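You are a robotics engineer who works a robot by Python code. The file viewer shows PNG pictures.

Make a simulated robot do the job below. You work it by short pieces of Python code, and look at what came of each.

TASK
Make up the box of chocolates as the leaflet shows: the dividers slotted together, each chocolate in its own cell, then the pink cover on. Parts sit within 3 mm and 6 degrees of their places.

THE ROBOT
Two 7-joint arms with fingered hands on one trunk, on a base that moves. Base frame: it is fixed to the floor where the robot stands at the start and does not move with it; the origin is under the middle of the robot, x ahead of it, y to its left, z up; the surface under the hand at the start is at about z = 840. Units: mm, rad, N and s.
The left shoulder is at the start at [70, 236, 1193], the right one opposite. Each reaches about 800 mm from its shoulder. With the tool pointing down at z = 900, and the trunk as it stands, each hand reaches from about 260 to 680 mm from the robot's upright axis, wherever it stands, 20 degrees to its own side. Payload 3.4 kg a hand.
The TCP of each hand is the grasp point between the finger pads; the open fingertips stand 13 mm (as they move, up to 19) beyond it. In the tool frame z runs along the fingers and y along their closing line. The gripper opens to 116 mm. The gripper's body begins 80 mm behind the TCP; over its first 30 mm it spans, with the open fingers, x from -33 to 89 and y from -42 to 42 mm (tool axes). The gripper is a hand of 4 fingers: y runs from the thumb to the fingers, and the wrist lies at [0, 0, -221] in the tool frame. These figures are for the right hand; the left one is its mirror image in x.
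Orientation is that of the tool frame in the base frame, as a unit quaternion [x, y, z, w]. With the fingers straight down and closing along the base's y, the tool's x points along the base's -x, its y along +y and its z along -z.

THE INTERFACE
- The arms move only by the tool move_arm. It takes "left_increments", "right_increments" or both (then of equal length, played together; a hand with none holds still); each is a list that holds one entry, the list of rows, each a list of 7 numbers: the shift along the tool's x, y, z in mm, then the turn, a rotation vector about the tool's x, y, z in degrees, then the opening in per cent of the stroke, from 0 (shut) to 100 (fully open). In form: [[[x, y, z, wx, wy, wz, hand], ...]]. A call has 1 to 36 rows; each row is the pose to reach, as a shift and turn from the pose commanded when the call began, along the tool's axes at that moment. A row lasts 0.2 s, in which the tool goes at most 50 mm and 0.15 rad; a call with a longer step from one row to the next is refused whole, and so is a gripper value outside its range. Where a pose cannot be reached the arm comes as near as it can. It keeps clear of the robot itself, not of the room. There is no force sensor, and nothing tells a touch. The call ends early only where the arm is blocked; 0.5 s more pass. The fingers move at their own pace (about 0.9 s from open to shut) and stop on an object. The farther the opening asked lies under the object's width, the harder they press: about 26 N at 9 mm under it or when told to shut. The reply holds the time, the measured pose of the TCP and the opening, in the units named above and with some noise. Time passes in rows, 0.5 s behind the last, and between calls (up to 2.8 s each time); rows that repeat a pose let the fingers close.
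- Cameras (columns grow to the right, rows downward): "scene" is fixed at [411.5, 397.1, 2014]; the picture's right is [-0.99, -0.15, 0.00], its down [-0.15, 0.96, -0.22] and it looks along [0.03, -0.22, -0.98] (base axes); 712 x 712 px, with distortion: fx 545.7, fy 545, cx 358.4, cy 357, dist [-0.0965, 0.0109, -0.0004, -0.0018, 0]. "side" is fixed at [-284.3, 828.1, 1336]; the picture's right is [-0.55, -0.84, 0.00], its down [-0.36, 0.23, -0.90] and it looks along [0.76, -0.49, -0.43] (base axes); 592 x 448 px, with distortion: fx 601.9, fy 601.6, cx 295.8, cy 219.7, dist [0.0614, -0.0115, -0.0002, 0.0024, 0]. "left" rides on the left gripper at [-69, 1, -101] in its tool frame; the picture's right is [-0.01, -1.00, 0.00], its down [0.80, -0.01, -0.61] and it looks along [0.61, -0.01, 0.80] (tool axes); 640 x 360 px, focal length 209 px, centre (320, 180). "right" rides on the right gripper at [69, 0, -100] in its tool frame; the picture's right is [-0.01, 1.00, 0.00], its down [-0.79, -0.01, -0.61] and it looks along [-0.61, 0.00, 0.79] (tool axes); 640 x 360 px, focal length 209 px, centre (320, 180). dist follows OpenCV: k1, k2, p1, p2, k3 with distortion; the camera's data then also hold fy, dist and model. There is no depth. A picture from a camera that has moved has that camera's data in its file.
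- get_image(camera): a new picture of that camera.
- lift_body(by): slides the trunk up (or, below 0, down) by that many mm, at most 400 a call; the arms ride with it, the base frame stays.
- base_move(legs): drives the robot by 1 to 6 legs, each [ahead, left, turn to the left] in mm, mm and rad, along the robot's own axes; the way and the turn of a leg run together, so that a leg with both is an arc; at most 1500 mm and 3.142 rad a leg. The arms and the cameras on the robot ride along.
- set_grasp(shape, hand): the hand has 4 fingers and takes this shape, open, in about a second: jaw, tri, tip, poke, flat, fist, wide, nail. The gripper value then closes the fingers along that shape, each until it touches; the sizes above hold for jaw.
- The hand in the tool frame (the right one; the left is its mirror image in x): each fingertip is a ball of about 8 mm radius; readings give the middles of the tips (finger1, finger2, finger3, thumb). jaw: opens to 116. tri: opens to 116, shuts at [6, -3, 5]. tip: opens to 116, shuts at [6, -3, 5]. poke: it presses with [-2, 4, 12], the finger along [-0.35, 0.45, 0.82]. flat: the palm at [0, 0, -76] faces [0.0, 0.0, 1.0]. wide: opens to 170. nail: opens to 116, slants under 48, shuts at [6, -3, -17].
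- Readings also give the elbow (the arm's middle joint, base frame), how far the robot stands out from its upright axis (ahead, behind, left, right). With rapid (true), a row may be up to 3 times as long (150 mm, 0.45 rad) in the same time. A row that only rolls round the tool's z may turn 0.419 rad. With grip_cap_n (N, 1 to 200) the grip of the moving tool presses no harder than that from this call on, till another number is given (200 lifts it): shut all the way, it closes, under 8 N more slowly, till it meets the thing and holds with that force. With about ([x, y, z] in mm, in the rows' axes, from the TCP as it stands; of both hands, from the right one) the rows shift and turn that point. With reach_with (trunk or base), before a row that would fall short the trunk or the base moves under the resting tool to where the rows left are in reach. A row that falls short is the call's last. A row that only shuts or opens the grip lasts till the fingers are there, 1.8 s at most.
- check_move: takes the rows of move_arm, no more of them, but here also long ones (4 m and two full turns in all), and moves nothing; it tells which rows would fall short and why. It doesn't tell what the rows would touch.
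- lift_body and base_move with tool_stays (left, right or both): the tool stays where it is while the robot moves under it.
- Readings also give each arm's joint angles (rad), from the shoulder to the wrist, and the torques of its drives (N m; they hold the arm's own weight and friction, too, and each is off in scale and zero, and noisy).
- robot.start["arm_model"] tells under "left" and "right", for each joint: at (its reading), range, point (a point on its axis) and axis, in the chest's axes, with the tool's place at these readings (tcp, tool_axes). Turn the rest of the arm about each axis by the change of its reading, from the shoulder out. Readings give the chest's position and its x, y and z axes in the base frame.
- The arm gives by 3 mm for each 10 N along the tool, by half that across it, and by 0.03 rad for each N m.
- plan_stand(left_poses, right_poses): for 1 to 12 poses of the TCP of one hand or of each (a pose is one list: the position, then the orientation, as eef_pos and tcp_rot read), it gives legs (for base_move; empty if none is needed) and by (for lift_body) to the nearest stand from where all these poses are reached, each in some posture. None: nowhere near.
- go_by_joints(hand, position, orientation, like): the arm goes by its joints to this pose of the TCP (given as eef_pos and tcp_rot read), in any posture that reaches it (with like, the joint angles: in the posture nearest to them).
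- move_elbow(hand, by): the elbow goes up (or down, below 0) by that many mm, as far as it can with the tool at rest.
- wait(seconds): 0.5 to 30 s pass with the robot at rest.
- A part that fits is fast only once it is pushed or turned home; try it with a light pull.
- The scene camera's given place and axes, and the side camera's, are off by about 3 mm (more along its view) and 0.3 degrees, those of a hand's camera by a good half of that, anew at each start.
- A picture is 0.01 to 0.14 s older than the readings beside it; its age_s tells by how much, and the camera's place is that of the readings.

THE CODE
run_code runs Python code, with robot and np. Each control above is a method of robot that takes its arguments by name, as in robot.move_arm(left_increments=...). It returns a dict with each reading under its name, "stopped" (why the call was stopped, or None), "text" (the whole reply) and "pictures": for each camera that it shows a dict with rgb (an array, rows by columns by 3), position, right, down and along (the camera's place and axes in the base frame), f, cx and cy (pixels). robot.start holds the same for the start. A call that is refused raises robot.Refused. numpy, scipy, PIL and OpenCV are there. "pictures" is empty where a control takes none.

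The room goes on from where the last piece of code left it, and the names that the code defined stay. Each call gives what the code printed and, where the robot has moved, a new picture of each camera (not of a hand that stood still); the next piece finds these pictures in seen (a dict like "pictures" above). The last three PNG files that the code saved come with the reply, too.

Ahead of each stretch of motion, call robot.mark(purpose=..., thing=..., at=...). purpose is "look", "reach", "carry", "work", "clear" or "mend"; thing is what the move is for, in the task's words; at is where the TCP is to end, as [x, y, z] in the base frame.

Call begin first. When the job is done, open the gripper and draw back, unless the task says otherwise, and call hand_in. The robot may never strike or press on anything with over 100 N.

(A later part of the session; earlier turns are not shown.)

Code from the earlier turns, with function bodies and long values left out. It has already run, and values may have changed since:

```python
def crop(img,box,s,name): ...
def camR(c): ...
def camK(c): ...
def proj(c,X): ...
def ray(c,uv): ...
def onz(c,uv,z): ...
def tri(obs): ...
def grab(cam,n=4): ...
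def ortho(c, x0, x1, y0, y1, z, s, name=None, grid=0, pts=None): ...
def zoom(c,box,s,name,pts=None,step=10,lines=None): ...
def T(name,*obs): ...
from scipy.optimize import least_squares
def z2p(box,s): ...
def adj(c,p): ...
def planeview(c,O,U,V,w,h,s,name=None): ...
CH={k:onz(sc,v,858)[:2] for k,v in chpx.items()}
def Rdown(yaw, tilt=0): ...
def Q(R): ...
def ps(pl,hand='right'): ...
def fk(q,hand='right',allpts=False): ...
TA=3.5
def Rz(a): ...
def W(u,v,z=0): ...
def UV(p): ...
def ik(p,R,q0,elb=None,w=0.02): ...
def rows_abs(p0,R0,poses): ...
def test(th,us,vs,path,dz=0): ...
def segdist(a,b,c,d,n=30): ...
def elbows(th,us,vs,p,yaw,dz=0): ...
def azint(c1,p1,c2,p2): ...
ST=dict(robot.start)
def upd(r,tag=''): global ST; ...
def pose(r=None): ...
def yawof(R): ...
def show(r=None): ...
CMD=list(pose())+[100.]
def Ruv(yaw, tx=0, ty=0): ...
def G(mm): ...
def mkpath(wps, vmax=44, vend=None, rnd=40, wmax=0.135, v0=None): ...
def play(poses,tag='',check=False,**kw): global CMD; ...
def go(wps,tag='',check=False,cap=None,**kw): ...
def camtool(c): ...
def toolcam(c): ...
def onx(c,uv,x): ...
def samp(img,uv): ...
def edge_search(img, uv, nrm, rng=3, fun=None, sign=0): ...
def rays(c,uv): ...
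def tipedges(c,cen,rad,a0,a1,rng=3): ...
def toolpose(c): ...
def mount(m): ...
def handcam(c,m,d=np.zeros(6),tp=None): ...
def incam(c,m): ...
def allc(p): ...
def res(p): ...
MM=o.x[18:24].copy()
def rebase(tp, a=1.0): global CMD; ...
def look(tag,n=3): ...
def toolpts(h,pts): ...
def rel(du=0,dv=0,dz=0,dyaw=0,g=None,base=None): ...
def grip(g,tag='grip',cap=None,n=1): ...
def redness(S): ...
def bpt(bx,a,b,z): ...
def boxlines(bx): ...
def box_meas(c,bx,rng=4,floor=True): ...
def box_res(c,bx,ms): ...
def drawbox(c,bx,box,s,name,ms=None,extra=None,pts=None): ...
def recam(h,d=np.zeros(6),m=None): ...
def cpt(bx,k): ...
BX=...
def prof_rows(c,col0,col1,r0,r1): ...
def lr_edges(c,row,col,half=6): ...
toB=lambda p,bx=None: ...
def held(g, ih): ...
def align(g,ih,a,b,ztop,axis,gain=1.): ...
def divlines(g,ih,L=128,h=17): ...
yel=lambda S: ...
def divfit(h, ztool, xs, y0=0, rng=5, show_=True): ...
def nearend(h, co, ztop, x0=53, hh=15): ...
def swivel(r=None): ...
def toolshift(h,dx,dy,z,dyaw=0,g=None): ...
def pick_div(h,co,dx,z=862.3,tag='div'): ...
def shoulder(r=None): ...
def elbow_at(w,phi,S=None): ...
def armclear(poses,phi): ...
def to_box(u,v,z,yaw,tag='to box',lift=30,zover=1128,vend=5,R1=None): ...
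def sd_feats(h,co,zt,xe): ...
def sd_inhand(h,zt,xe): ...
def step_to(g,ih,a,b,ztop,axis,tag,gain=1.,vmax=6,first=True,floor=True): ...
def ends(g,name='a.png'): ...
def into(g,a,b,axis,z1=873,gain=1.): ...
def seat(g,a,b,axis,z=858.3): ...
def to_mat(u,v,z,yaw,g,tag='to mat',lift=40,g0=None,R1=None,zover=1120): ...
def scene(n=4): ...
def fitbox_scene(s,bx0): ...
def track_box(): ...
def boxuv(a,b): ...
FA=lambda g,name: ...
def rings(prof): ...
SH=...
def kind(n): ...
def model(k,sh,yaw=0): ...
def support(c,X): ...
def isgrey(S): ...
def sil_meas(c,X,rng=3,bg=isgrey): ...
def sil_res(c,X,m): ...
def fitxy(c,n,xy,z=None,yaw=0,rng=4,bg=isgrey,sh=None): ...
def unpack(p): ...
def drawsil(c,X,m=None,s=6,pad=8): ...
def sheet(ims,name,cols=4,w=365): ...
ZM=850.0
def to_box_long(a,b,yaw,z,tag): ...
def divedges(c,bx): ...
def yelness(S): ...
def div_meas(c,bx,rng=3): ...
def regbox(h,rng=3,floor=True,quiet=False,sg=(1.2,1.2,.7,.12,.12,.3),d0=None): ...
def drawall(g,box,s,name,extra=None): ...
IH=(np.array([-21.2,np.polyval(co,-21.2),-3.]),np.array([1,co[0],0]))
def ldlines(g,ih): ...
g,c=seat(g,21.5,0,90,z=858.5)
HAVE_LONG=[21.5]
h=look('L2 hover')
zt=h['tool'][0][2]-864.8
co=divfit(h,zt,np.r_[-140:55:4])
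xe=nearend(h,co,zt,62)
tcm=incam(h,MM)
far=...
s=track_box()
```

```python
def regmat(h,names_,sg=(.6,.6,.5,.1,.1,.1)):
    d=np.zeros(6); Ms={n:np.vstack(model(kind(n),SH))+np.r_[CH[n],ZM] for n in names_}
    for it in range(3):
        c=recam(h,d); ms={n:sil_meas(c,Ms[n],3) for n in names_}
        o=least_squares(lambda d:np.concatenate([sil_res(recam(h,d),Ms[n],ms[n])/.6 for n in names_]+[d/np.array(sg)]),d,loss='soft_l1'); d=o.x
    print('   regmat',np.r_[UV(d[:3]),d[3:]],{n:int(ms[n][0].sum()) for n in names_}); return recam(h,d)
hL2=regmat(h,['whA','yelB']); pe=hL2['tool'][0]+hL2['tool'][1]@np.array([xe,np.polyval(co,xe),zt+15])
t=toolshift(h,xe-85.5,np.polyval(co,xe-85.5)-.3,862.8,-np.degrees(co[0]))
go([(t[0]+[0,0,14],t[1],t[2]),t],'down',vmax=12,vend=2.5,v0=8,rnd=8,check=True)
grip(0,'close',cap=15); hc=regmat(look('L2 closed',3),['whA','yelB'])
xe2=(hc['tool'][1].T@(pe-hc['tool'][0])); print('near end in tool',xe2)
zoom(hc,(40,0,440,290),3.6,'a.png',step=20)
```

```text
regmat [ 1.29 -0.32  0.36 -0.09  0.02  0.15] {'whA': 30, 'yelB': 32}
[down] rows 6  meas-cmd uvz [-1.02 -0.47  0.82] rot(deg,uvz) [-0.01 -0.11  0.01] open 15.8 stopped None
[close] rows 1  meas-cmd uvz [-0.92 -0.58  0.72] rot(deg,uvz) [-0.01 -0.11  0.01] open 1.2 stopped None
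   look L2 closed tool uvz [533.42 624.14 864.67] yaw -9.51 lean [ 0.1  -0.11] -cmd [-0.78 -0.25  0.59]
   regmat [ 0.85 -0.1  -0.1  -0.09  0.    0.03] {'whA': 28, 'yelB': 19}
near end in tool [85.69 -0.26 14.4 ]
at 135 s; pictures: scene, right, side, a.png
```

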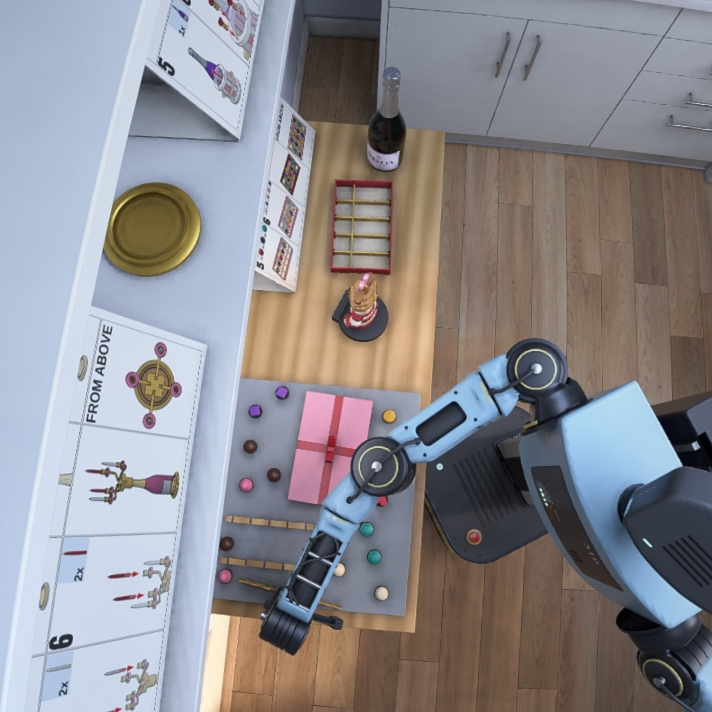

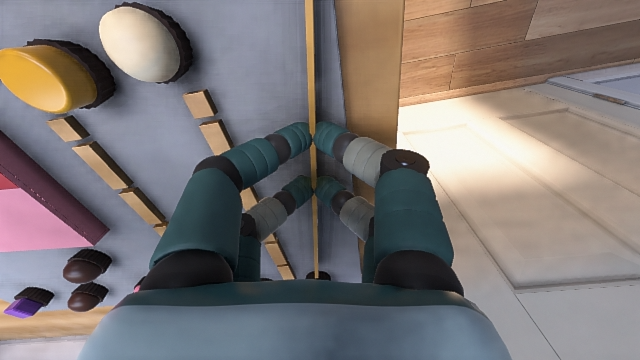

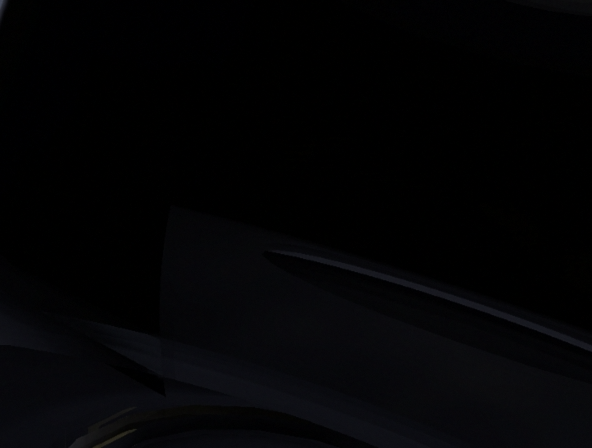

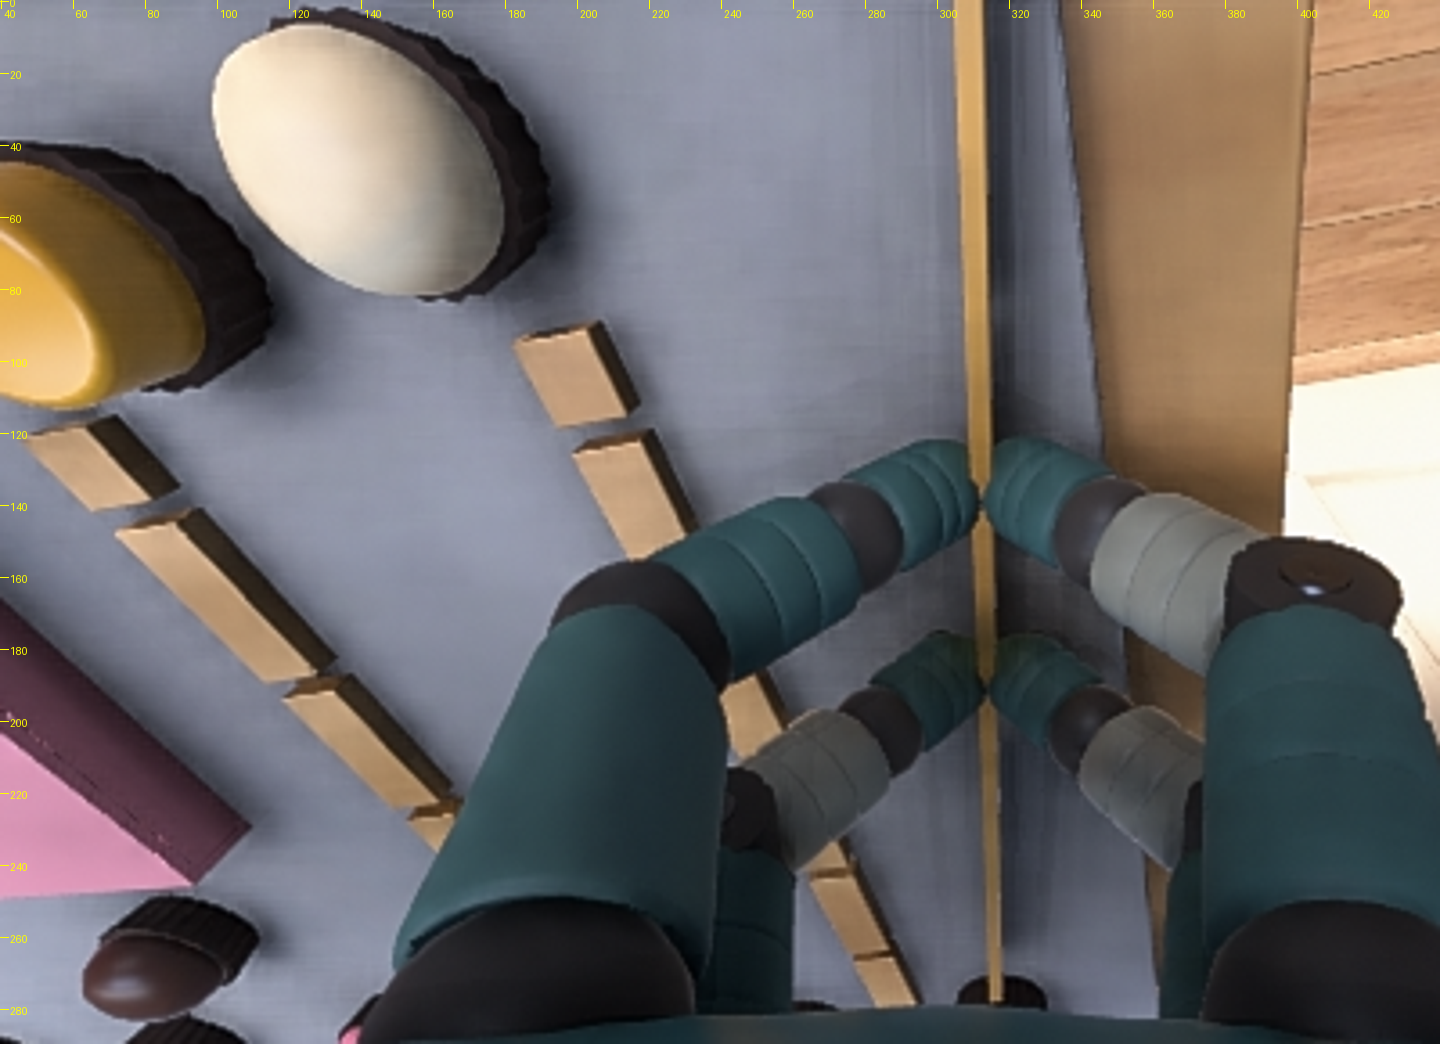

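```python
robot.mark(purpose='carry',thing='long divider',at=bpt(BX,-21.5,21.3,860).tolist())
r=to_box_long(-20.7,22.7,BX[2]-90,904,'to box'); show()
g=regbox(look('L2 box hover'))
co=divfit(g,-1,np.r_[-120:-38:4,-8:6:3,32:72:3])
IH=(np.array([-21.3,np.polyval(co,-21.3),-1.]),np.array([1,co[0],0]))
align(g,IH,-21.5,0,892,90)
drawall(g,(200,0,500,290),4,'a.png',ldlines(g,IH))
```

```text
arm-stack axis distance 138
   load-stack gap 28
[to box] rows 33  meas-cmd uvz [-0.2   0.28 -1.9 ] rot(deg,uvz) [ 0.08 -0.08  0.33] open 1.2 stopped None
t 142.8 stopped None uvz [ 452.75 -162.14  902.1 ] yaw -87.26 zax [0.0014, 0.0014, -1.0] open 1.2
  q [1.309, 2.229, -1.726, 1.553, 1.751, -1.213, -0.241] elbow [ 176.  -82. 1224.] base [-24.7, 361.1, 0.582] chest [-19.1, 359.8, 1192.5]
  tips [[18.6, 7.1, 4.0], [-18.7, 6.7, 2.6], [-19.0, -6.2, 4.0], [17.8, -5.5, 3.6]] tq [-2.71, 3.75, 5.11, -0.54, 0.1, 0.07, 0.05]
   look L2 box hover tool uvz [ 452.48 -162.53  902.41] yaw -87.31 lean [0.02 0.11] -cmd [-0.46 -0.11 -1.59]
   reg d [-0.55 -0.5  -0.03  0.04 -0.01 -0.19] n 127 99 res 0.22 | tool in box [-21.73  22.13 902.38] yaw -89.90 lean [0.04 0.15]
   divfit n 37/40 y(0)=0.05 yaw 0.08 deg width 3.26
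   held centre [-21.68   0.83 903.32] ang err -0.01 pitch 0.15 -> shift [  0.18  -0.83 -11.32]
at 143 s; pictures: scene, right, side, a.png
```

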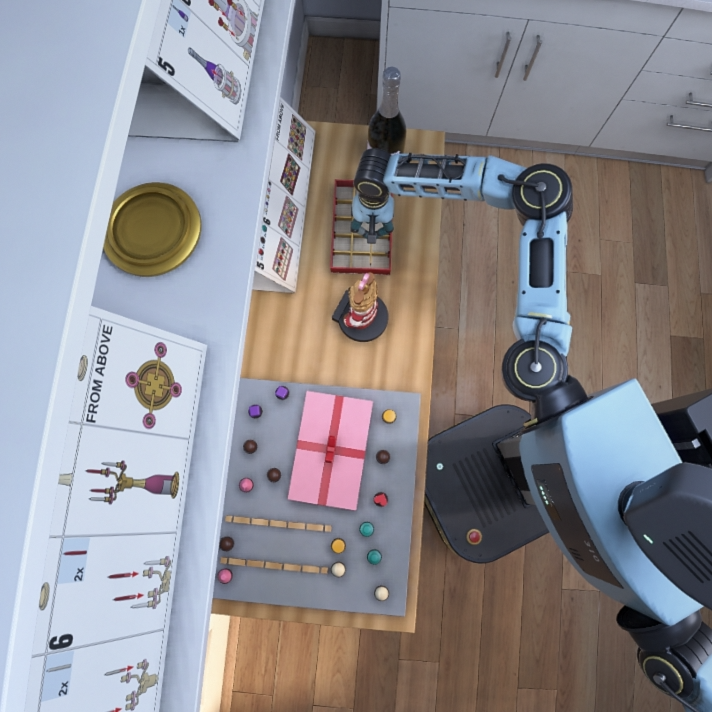

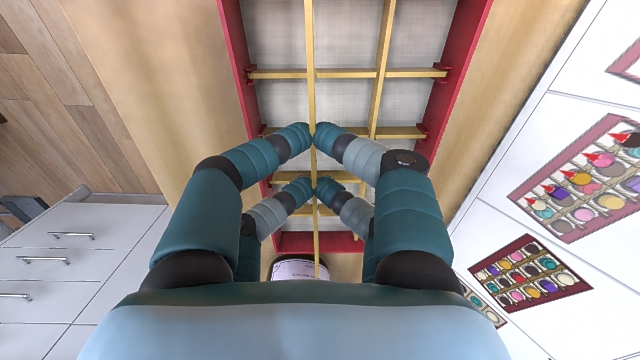

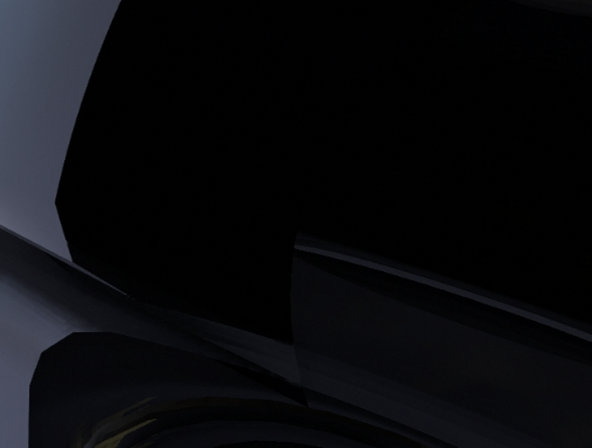

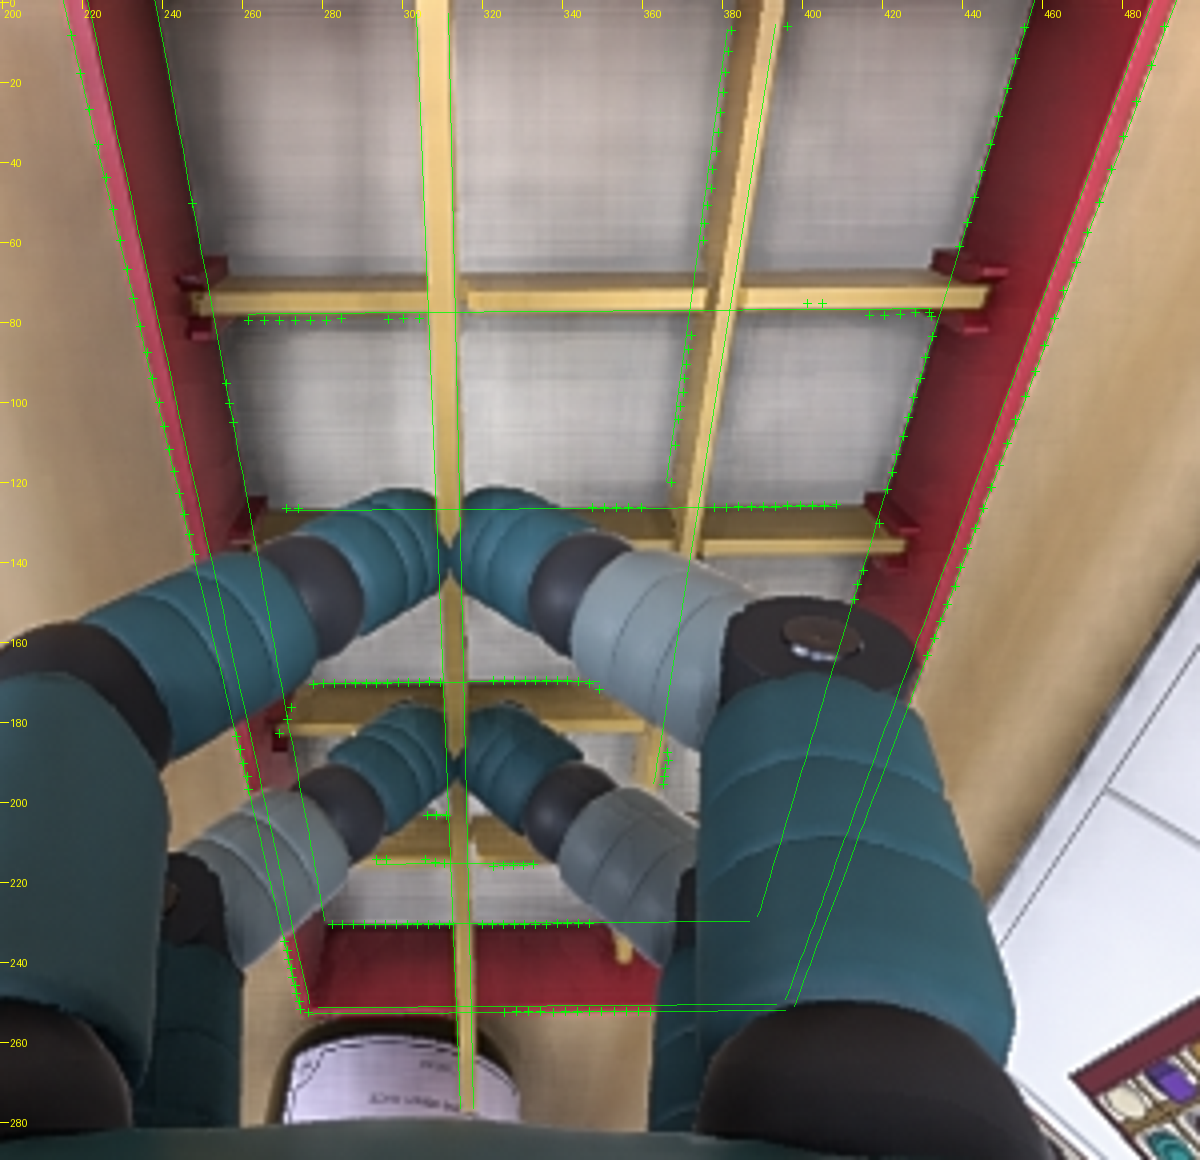

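```python
g=step_to(g,IH,-21.5,0,892,90,'over wall',gain=.8)
c,d=held(g,IH); print(c); assert abs(c[1])<1.2
g=step_to(g,IH,-21.5,0,879,90,'over notches',gain=.7); c,d=held(g,IH); print(c,ST['right_joint torques'])
assert abs(c[0]+21.5)<1.5 and c[2]<880.5
g,c=into(g,-21.5,0,90,z1=868.5,gain=.8)
co=divfit(g,-1,np.r_[-120:-38:4,-8:6:3,32:72:3])
zoom(g,(255,60,425,290),5,'a.png',lines=ldlines(g,IH))
```

```text
held centre [-21.68   0.83 903.32] ang err -0.01 pitch 0.15 -> shift [  0.18  -0.83 -11.32]
[over wall] rows 4  meas-cmd uvz [ 0.59 -1.33 -0.08] rot(deg,uvz) [ 0.08 -0.08  0.34] open 1.2 stopped None
   look over wall tool uvz [ 453.24 -164.2   892.68] yaw -87.31 lean [0.06 0.19] -cmd [ 0.12 -1.12 -0.  ]
   reg d [-0.83  0.97 -0.95 -0.12 -0.02 -0.14] n 118 105 res 0.27 | tool in box [-21.26  21.91 891.73] yaw -89.86 lean [0.07 0.06]
[-21.2    0.61 892.71]
   held centre [-21.2    0.61 892.71] ang err -0.06 pitch 0.06 -> shift [ -0.3   -0.61 -13.71]
[over notches] rows 5  meas-cmd uvz [ 0.16 -1.05  0.03] rot(deg,uvz) [ 0.08 -0.08  0.38] open 1.2 stopped None
   look over notches tool uvz [ 452.99 -164.66  878.54] yaw -87.31 lean [0.02 0.17] -cmd [ 0.05 -1.15 -0.43]
   reg d [-0.23  0.53 -0.98 -0.15 -0.07 -0.16] n 115 97 res 0.25 | tool in box [-20.96  21.   877.56] yaw -89.88 lean [0.07 0.02]
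[-20.9   -0.3  878.55] [-1.68, 2.68, 4.54, -1.28, 0.03, 0.09, 0.01]
   held centre [-20.9   -0.3  878.55] ang err -0.03 pitch 0.02 -> shift [ -0.6    0.3  -10.05]
[into slots] rows 4  meas-cmd uvz [ 1.48 -2.33 -0.12] rot(deg,uvz) [ 0.08 -0.08  0.41] open 1.2 stopped None
[-2.45, 3.07, 4.99, -0.55, -0.04, 0.09, 0.0]
   look into slots tool uvz [ 453.65 -165.41  868.17] yaw -87.27 lean [-0.01  0.11] -cmd [ 1.2  -2.12 -0.75]
   reg d [-1.68  1.19 -0.33 -0.22 -1.04 -0.13] n 104 113 res 0.30 | tool in box [-21.75  20.94 867.83] yaw -89.81 lean [ 1.01 -0.18]
   held [-21.68  -0.36 868.92]
   divfit n 40/40 y(0)=0.01 yaw 0.08 deg width 3.21
at 146 s; pictures: scene, right, side, a.png
```

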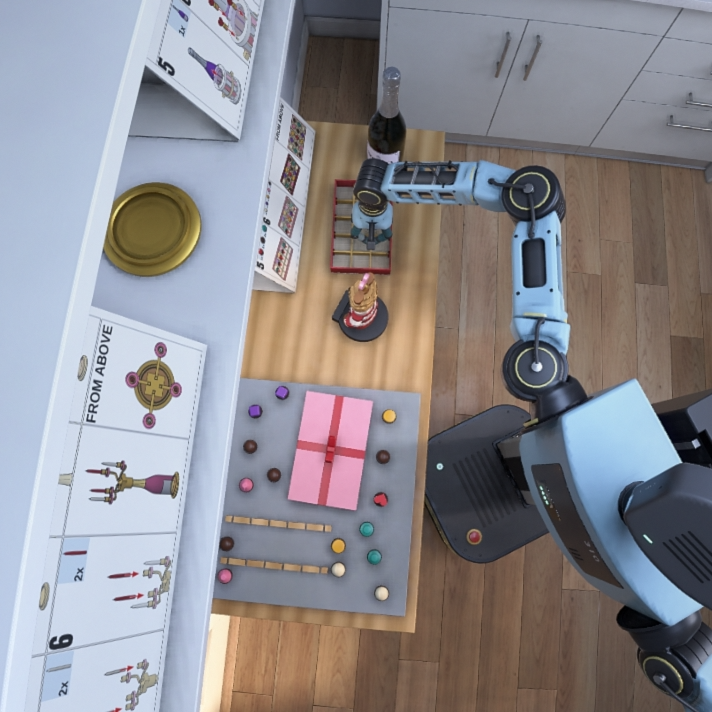

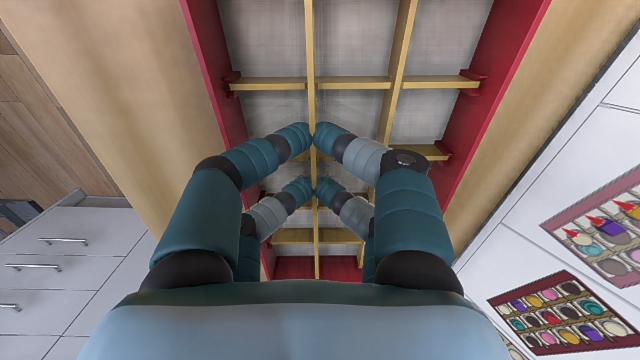

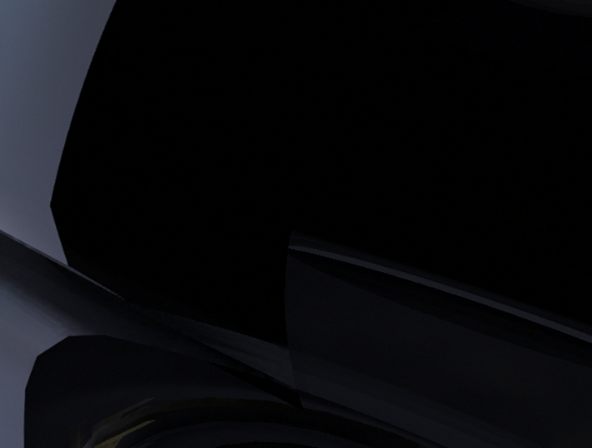

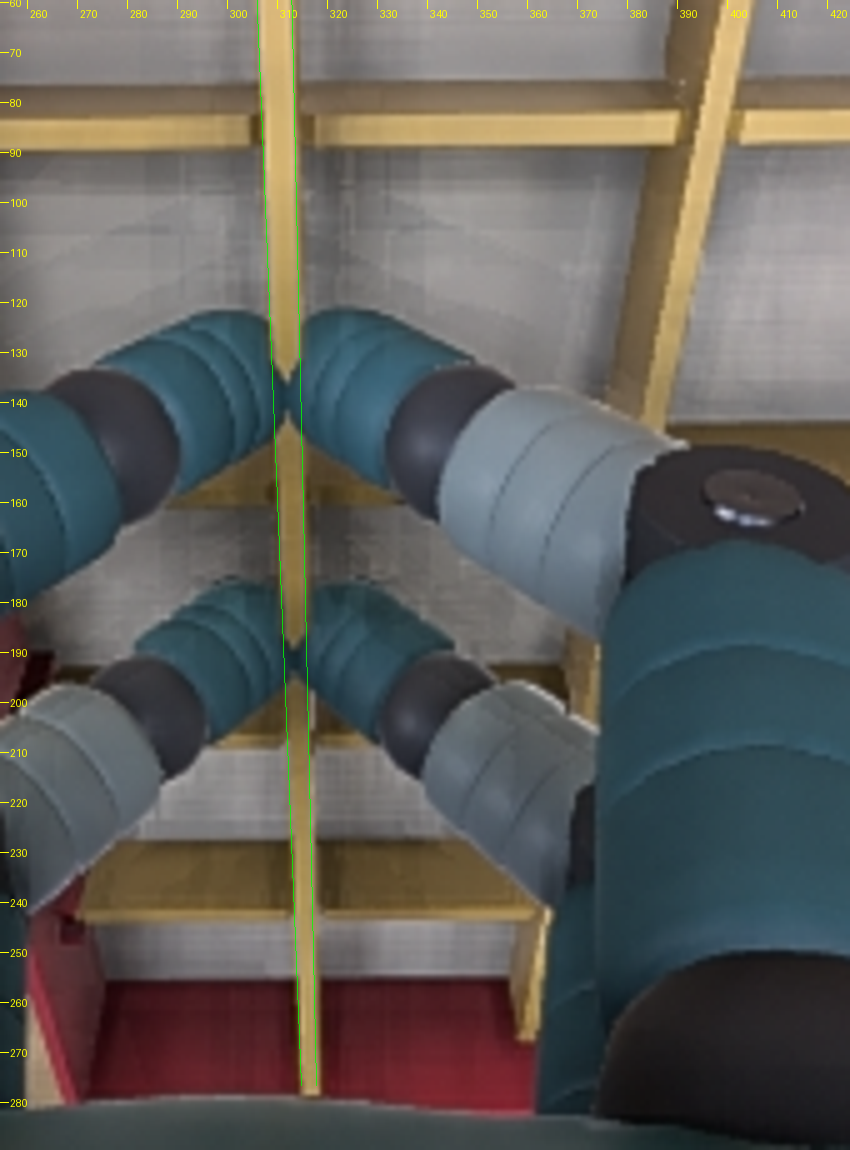

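```python
drawall(g,(160,0,560,290),3.7,'a.png')
HL=HAVE_LONG; HAVE_LONG=[]; g2=regbox(g); HAVE_LONG=HL
drawall(g2,(160,0,560,290),3.7,'b.png')
```

```text
reg d [-1.29  1.32  0.12 -0.14 -0.37 -0.27] n 104 81 res 0.23 | tool in box [-21.35  21.05 868.28] yaw -89.95 lean [ 0.35 -0.06]
at 146 s; pictures: a.png, b.png
```

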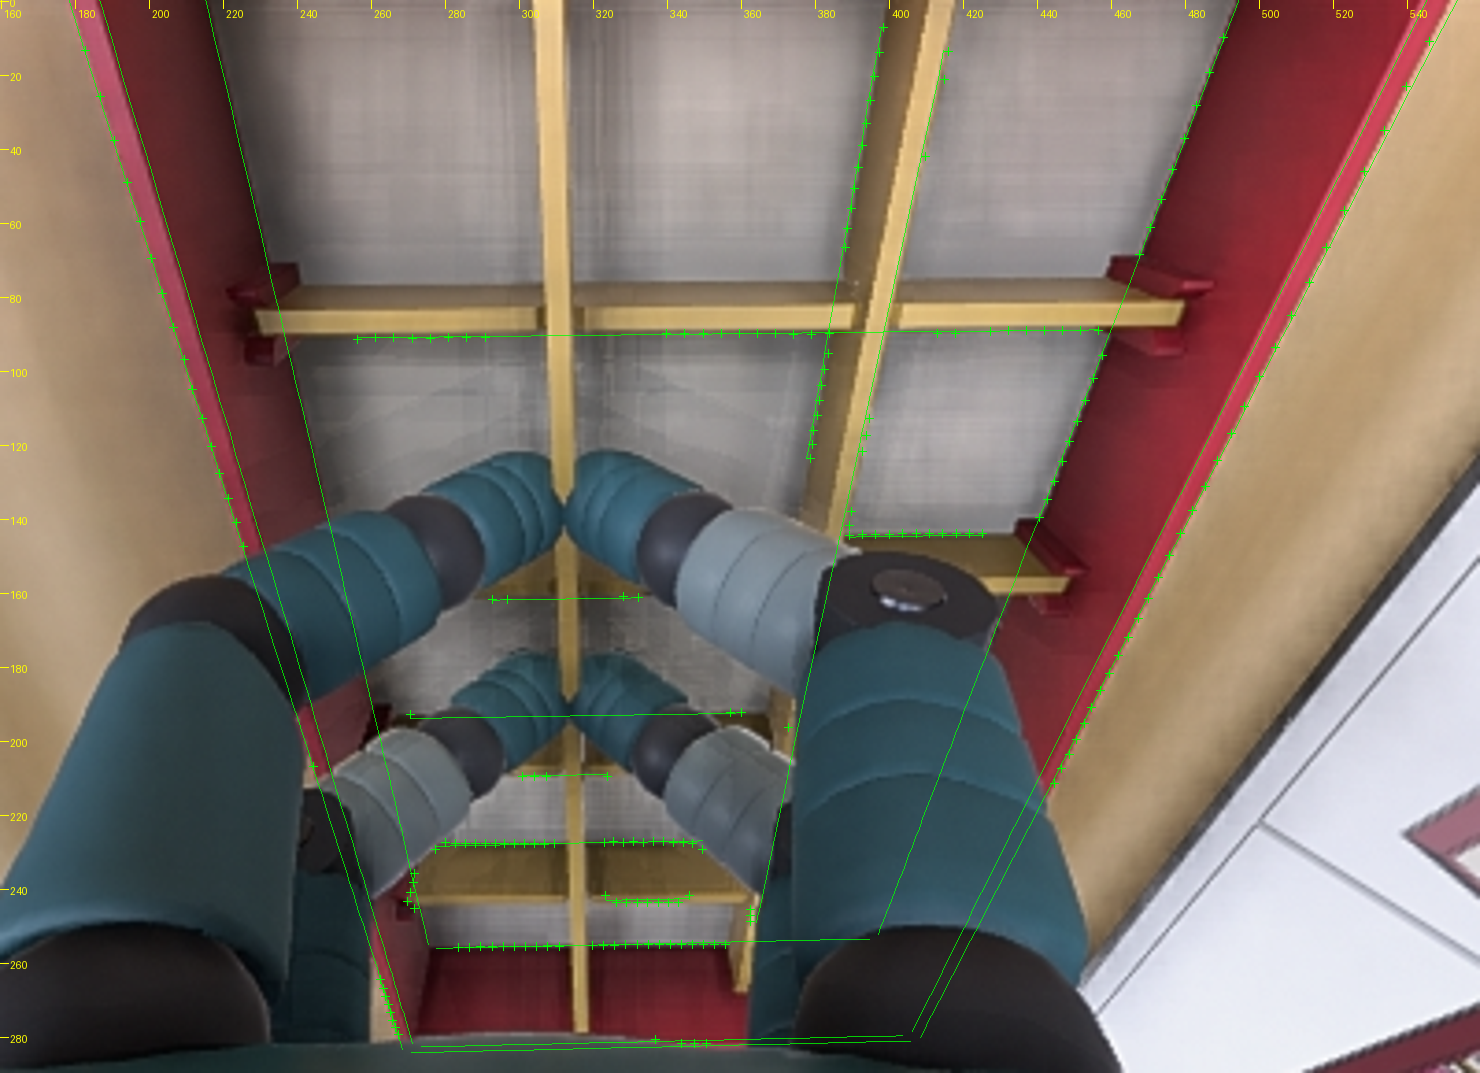

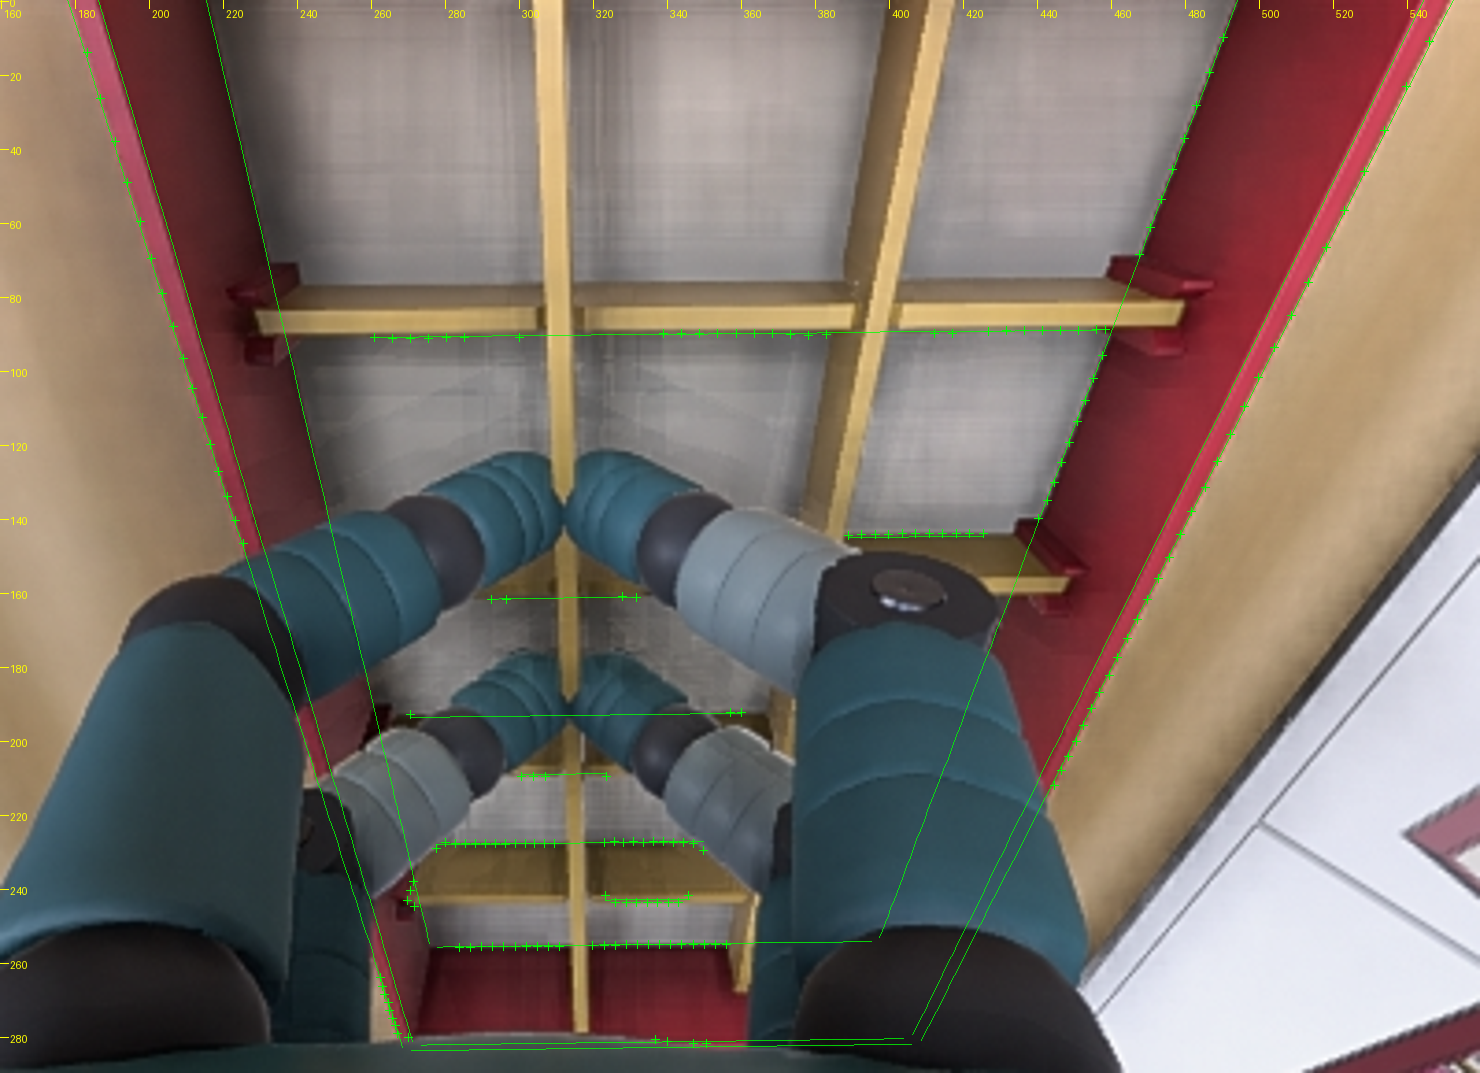

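```python
def rob(r): return np.sign(r)*np.sqrt(np.log1p(r*r))
def regbox(h,rng=3,floor=True,quiet=False,sg=(1.2,1.2,.7,.12,.12,.3),d0=None):
    d=np.zeros(6) if d0 is None else np.array(d0,float); sg=np.array(sg)
    for it in range(3):
        c=recam(h,d); rr=rng if it==0 else 2.5; ms=box_meas(c,BX,rr,floor); md=div_meas(c,BX,rr)
        def f(d):
            c=recam(h,d); r=[rob((box_res(c,BX,ms)+0.25)/.6)*.7] if ms else []
            r+=[rob((((proj(c,X)-e)*n).sum(1)+.1)/1.)*(.6 if k[0]=='s' else .4) for k,(X,e,n) in md.items()]
            return np.concatenate(r+[d/sg])
        o=least_squares(f,d); d=o.x
    g=recam(h,d); g['ms']=ms; g['md']=md; g['d']=d; p,R=g['tool']; g['sd']=np.sqrt(np.diag(np.linalg.inv(o.jac.T@o.jac)))
    if not quiet: print('   reg d',np.r_[UV(d[:3]),d[3:]],'n',sum(len(v[0]) for v in ms.values()),sum(len(v[0]) for v in md.values()),'sd',g['sd'][:3],'| tool in box',toB(p),'yaw %.2f'%(yawof(R)-BX[2]),'lean',np.degrees(Rz(-TA)@R[:,2])[:2])
    return g
g=regbox(g)
g,c=seat(g,-21.5,0,90,z=858.3)
zoom(g,(245,60,425,290),5,'a.png',lines=ldlines(g,IH))
```

```text
reg d [-1.03  1.19  0.22 -0.07 -0.05 -0.21] n 104 111 sd [0.11 0.17 0.11] | tool in box [-21.1   20.91 868.39] yaw -89.89 lean [0.04 0.04]
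   held centre [-21.04  -0.39 869.38] ang err -0.03 pitch 0.03 -> shift [ -0.46   0.39 -11.08]
[seat] rows 4  meas-cmd uvz [ 1.07 -1.47  0.76] rot(deg,uvz) [ 0.08 -0.24  0.42] open 1.5 stopped None
[-2.5, 2.24, 3.27, -0.22, 0.25, -0.24, -0.03]
   look seated tool uvz [ 453.35 -164.36  858.58] yaw -87.30 lean [0.16 0.1 ] -cmd [ 1.12 -1.25  0.74]
   reg d [-1.37  0.82 -0.04 -0.11 -0.02 -0.34] n 90 102 sd [0.13 0.15 0.11] | tool in box [-21.71  21.62 858.54] yaw -90.05 lean [ 0.18 -0.02]
   held [-21.72   0.32 859.55]
at 147 s; pictures: scene, right, side, a.png
```

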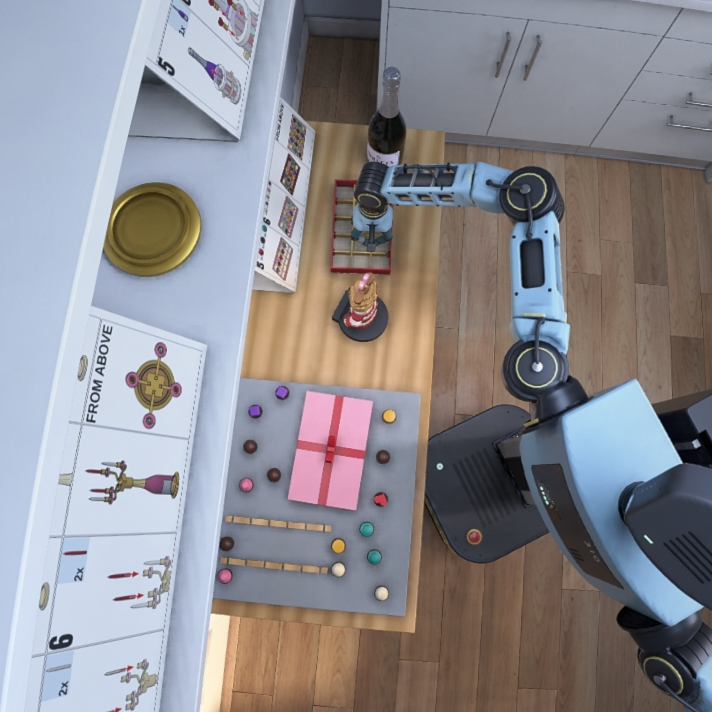

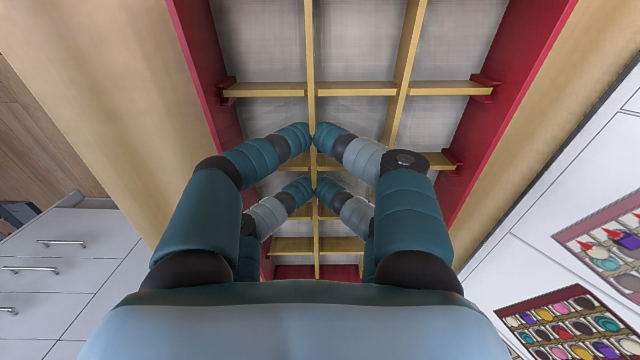

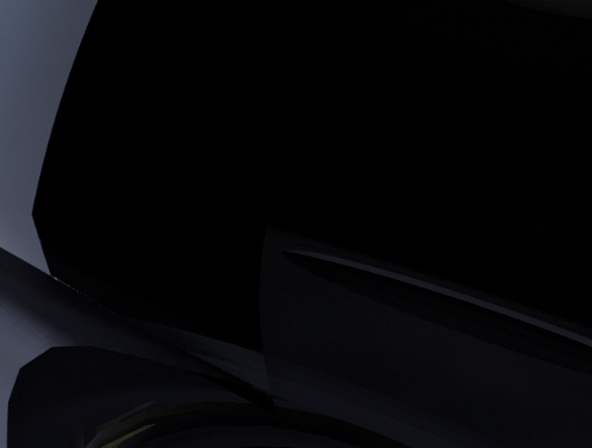

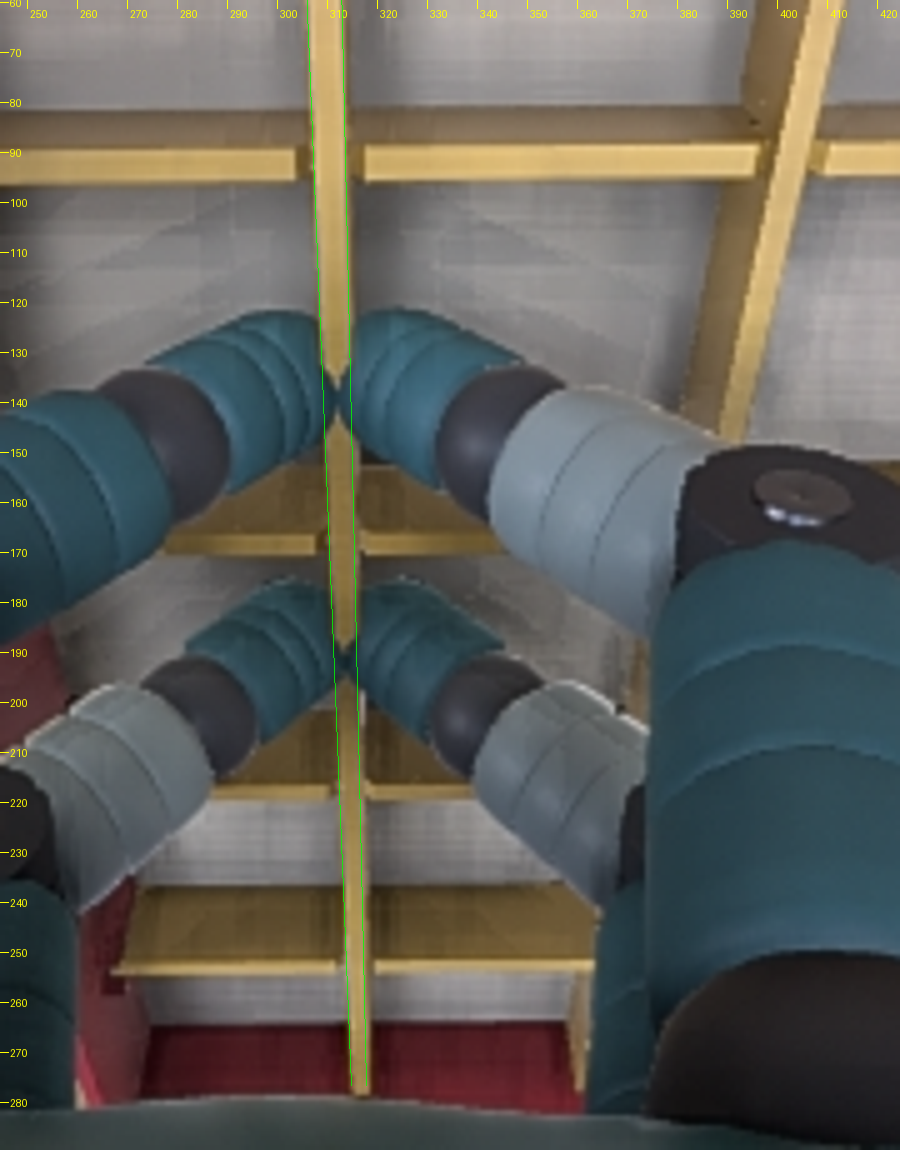

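```python
HAVE_LONG=[21.5,-21.5]
robot.mark(purpose='clear',thing='long divider',at=(CMD[0]+[0,0,130]).tolist())
play([rel(0,0,1.5,g=G(14))],'open')
p=UV(CMD[0]); go([rel(0,0,50),(W(p[0]+8,p[1],1000),Ruv(-75),G(40))],'up',vmax=40,v0=7,vend=20)
robot.mark(purpose='reach',thing='white chocolate',at=[*CH['whA'],875.])
r=upd(robot.set_grasp(shape='tip',hand='right'),'tip'); CMD[2]=100.; print(r['text'])
g=regbox(look('tip open'))
zoom(g,(120,0,520,290),3.6,'a.png',step=20,pts=toolpts(g,g['tips']))
```

```text
[open] rows 1  meas-cmd uvz [ 1.36 -1.69 -1.24] rot(deg,uvz) [ 0.08 -0.08  0.42] open 11.1 stopped None
[up] rows 7  meas-cmd uvz [-0.56 -2.26  0.3 ] rot(deg,uvz) [-0.07 -0.09 -0.11] open 39.4 stopped None
time: 151.0
left_eef_pos: [16.9, 928.3, 1123.7]
left_tcp_rot: [-0.289, 0.957, 0.0, -0.001]
left_opening: 116.0
left_shape: jaw
left_fingertips: [[-19.1, 66.7, 4.5], [18.8, 66.7, 4.7], [18.8, -65.5, 4.9], [-19.2, -66.4, 4.8]]
left_joint angles: [0.442, 2.07, -0.274, 1.915, 2.066, -1.613, 1.745]
left_joint torques: [4.32, 9.19, 4.8, -3.3, 0.02, -0.03, 0.02]
left_elbow: [-250.9, 782.6, 1314.9]
right_eef_pos: [469.3, -137.2, 999.8]
right_tcp_rot: [0.585, 0.811, 0.0, 0.001]
right_opening: 115.5
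right_shape: tip
right_fingertips: [[19.6, 64.1, 4.8], [-19.4, 64.5, 5.2], [-18.4, -65.5, 4.7], [17.4, -66.5, 4.8]]
right_joint angles: [1.269, 2.269, -1.438, 1.541, 1.766, -1.477, -0.459]
right_joint torques: [-2.57, 3.42, 5.18, -0.69, 0.1, 0.05, -0.09]
right_elbow: [173.3, -67.1, 1245.2]
trunk travel left (down, up): [-700.0, 240.0]
robot x, y, heading: [-24.7, 361.1, 0.582]
stands out: [440.0, 263.0, 547.0, 736.0]
chest position: [-19.9, 359.5, 1195.2]
chest axes: [[0.8327, 0.5538, -0.0004], [-0.5538, 0.8327, 0.0004], [0.0006, -0.0001, 1.0]]
   look tip open tool uvz [ 460.44 -165.46 1000.  ] yaw -75.05 lean [-0.05 -0.06] -cmd [ 0.22 -2.35 -0.  ]
   reg d [-0.26 -0.05 -0.79 -0.01  0.   -0.12] n 239 186 sd [0.3  0.31 0.25] | tool in box [-13.6   19.3  999.21] yaw -77.58 lean [-0.06 -0.07]
at 151 s; pictures: scene, right, side, a.png
```

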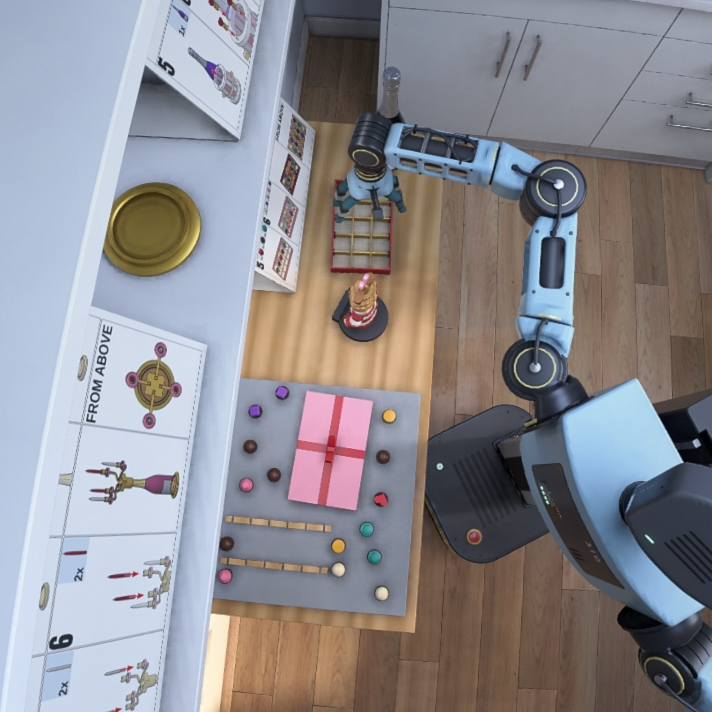

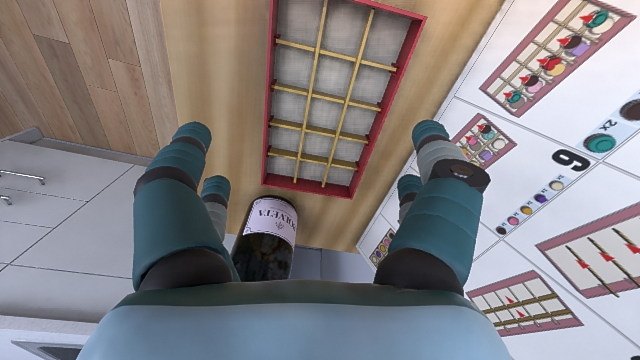

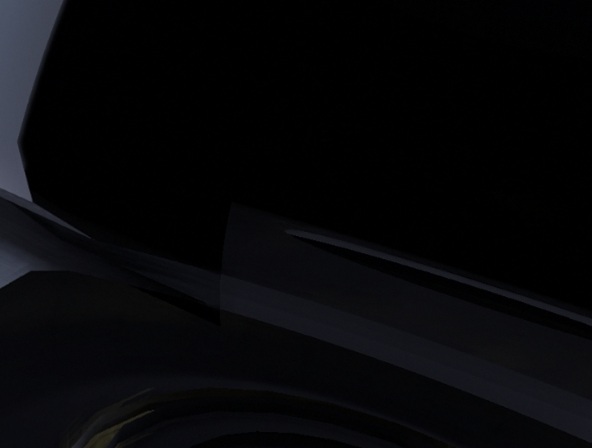

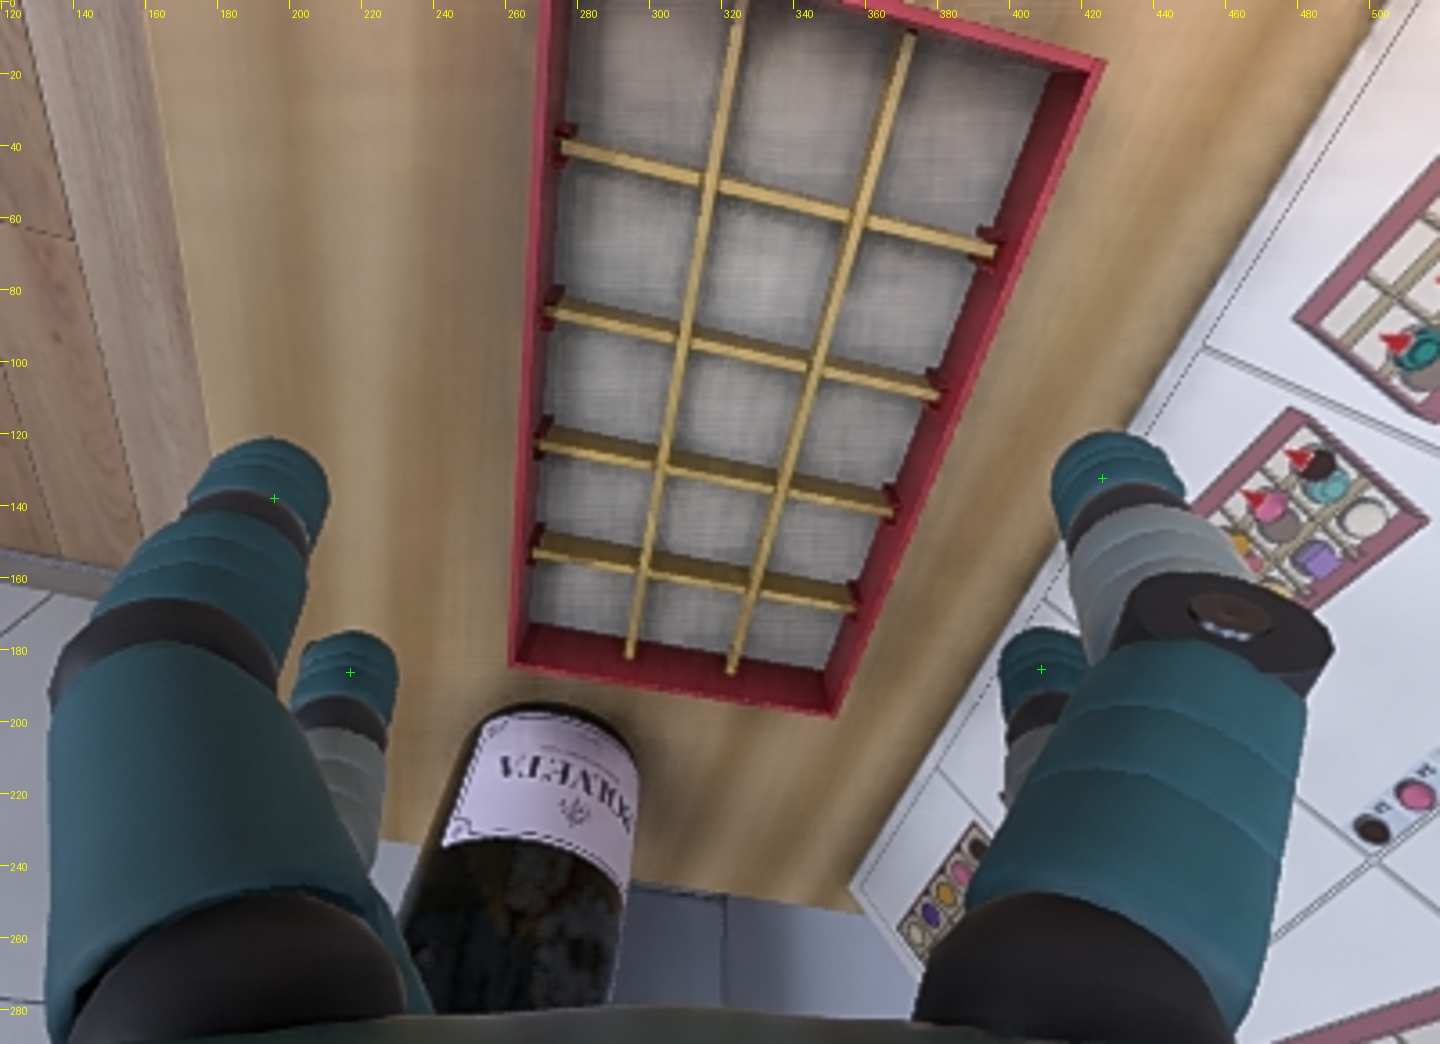

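```python
def to_mat2(u,v,z,yaw,g,tag='to mat',zover=1120,R1=None):
    y0=yawof(CMD[1]); f=lambda a:Ruv(y0+(yaw-y0)*a); p=UV(CMD[0]); Re=f(1) if R1 is None else R1
    wps=[(W(485,max(min(p[1]+60,-105),-140),zover),f(.2),g),(W(500,165,zover),f(.55),g),(W(u+(500-u)*.15,v+(165-v)*.15,1040),f(.9) if R1 is None else Re,g),(W(u,v,z+45),Re,g),(W(u,v,z),Re,g)]
    P_=mkpath(wps,rnd=70,vend=5); c=armclear(P_,-20); print('   arm-stack axis distance %.0f'%c); assert c>90
    r=play(P_,tag); print('   swivel %.0f'%swivel(),'elbow',UV(r['right_elbow']).round()); return r
robot.mark(purpose='reach',thing='white chocolate',at=[*CH['whB'],875.])
u,v,_=UV(CH['whB'])
r=to_mat2(u,v,935,30,G(32)); show()
h=look('whB high')
zoom(h,(120,0,520,290),3.6,'a.png',step=20,pts=toolpts(h,h['tips']))
```

```text
arm-stack axis distance 116
[to mat] rows 27  meas-cmd uvz [-0.82 -1.15 -0.3 ] rot(deg,uvz) [-0.09 -0.14  0.22] open 31.4 stopped None
   swivel -6 elbow [ 430.  304. 1160.]
t 157.5 stopped None uvz [369.6  602.96 934.7 ] yaw 30.22 zax [0.0024, -0.0015, -1.0] open 31.4
  q [1.422, 0.215, -1.525, 1.566, 1.419, -1.585, -0.223] elbow [ 430.  304. 1160.] base [-24.7, 361.1, 0.582] chest [-19.9, 363.3, 1196.7]
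  tips [[19.2, 24.3, 4.3], [-18.9, 24.5, 5.2], [-18.8, -23.9, 4.7], [18.1, -24.4, 5.0]] tq [11.97, 0.07, 5.24, 1.54, 0.12, -0.03, 0.01]
   look whB high tool uvz [369.27 602.95 934.57] yaw 30.12 lean [ 0.2  -0.15] -cmd [-1.14 -1.15 -0.43]
at 157 s; pictures: scene, right, side, a.png
```

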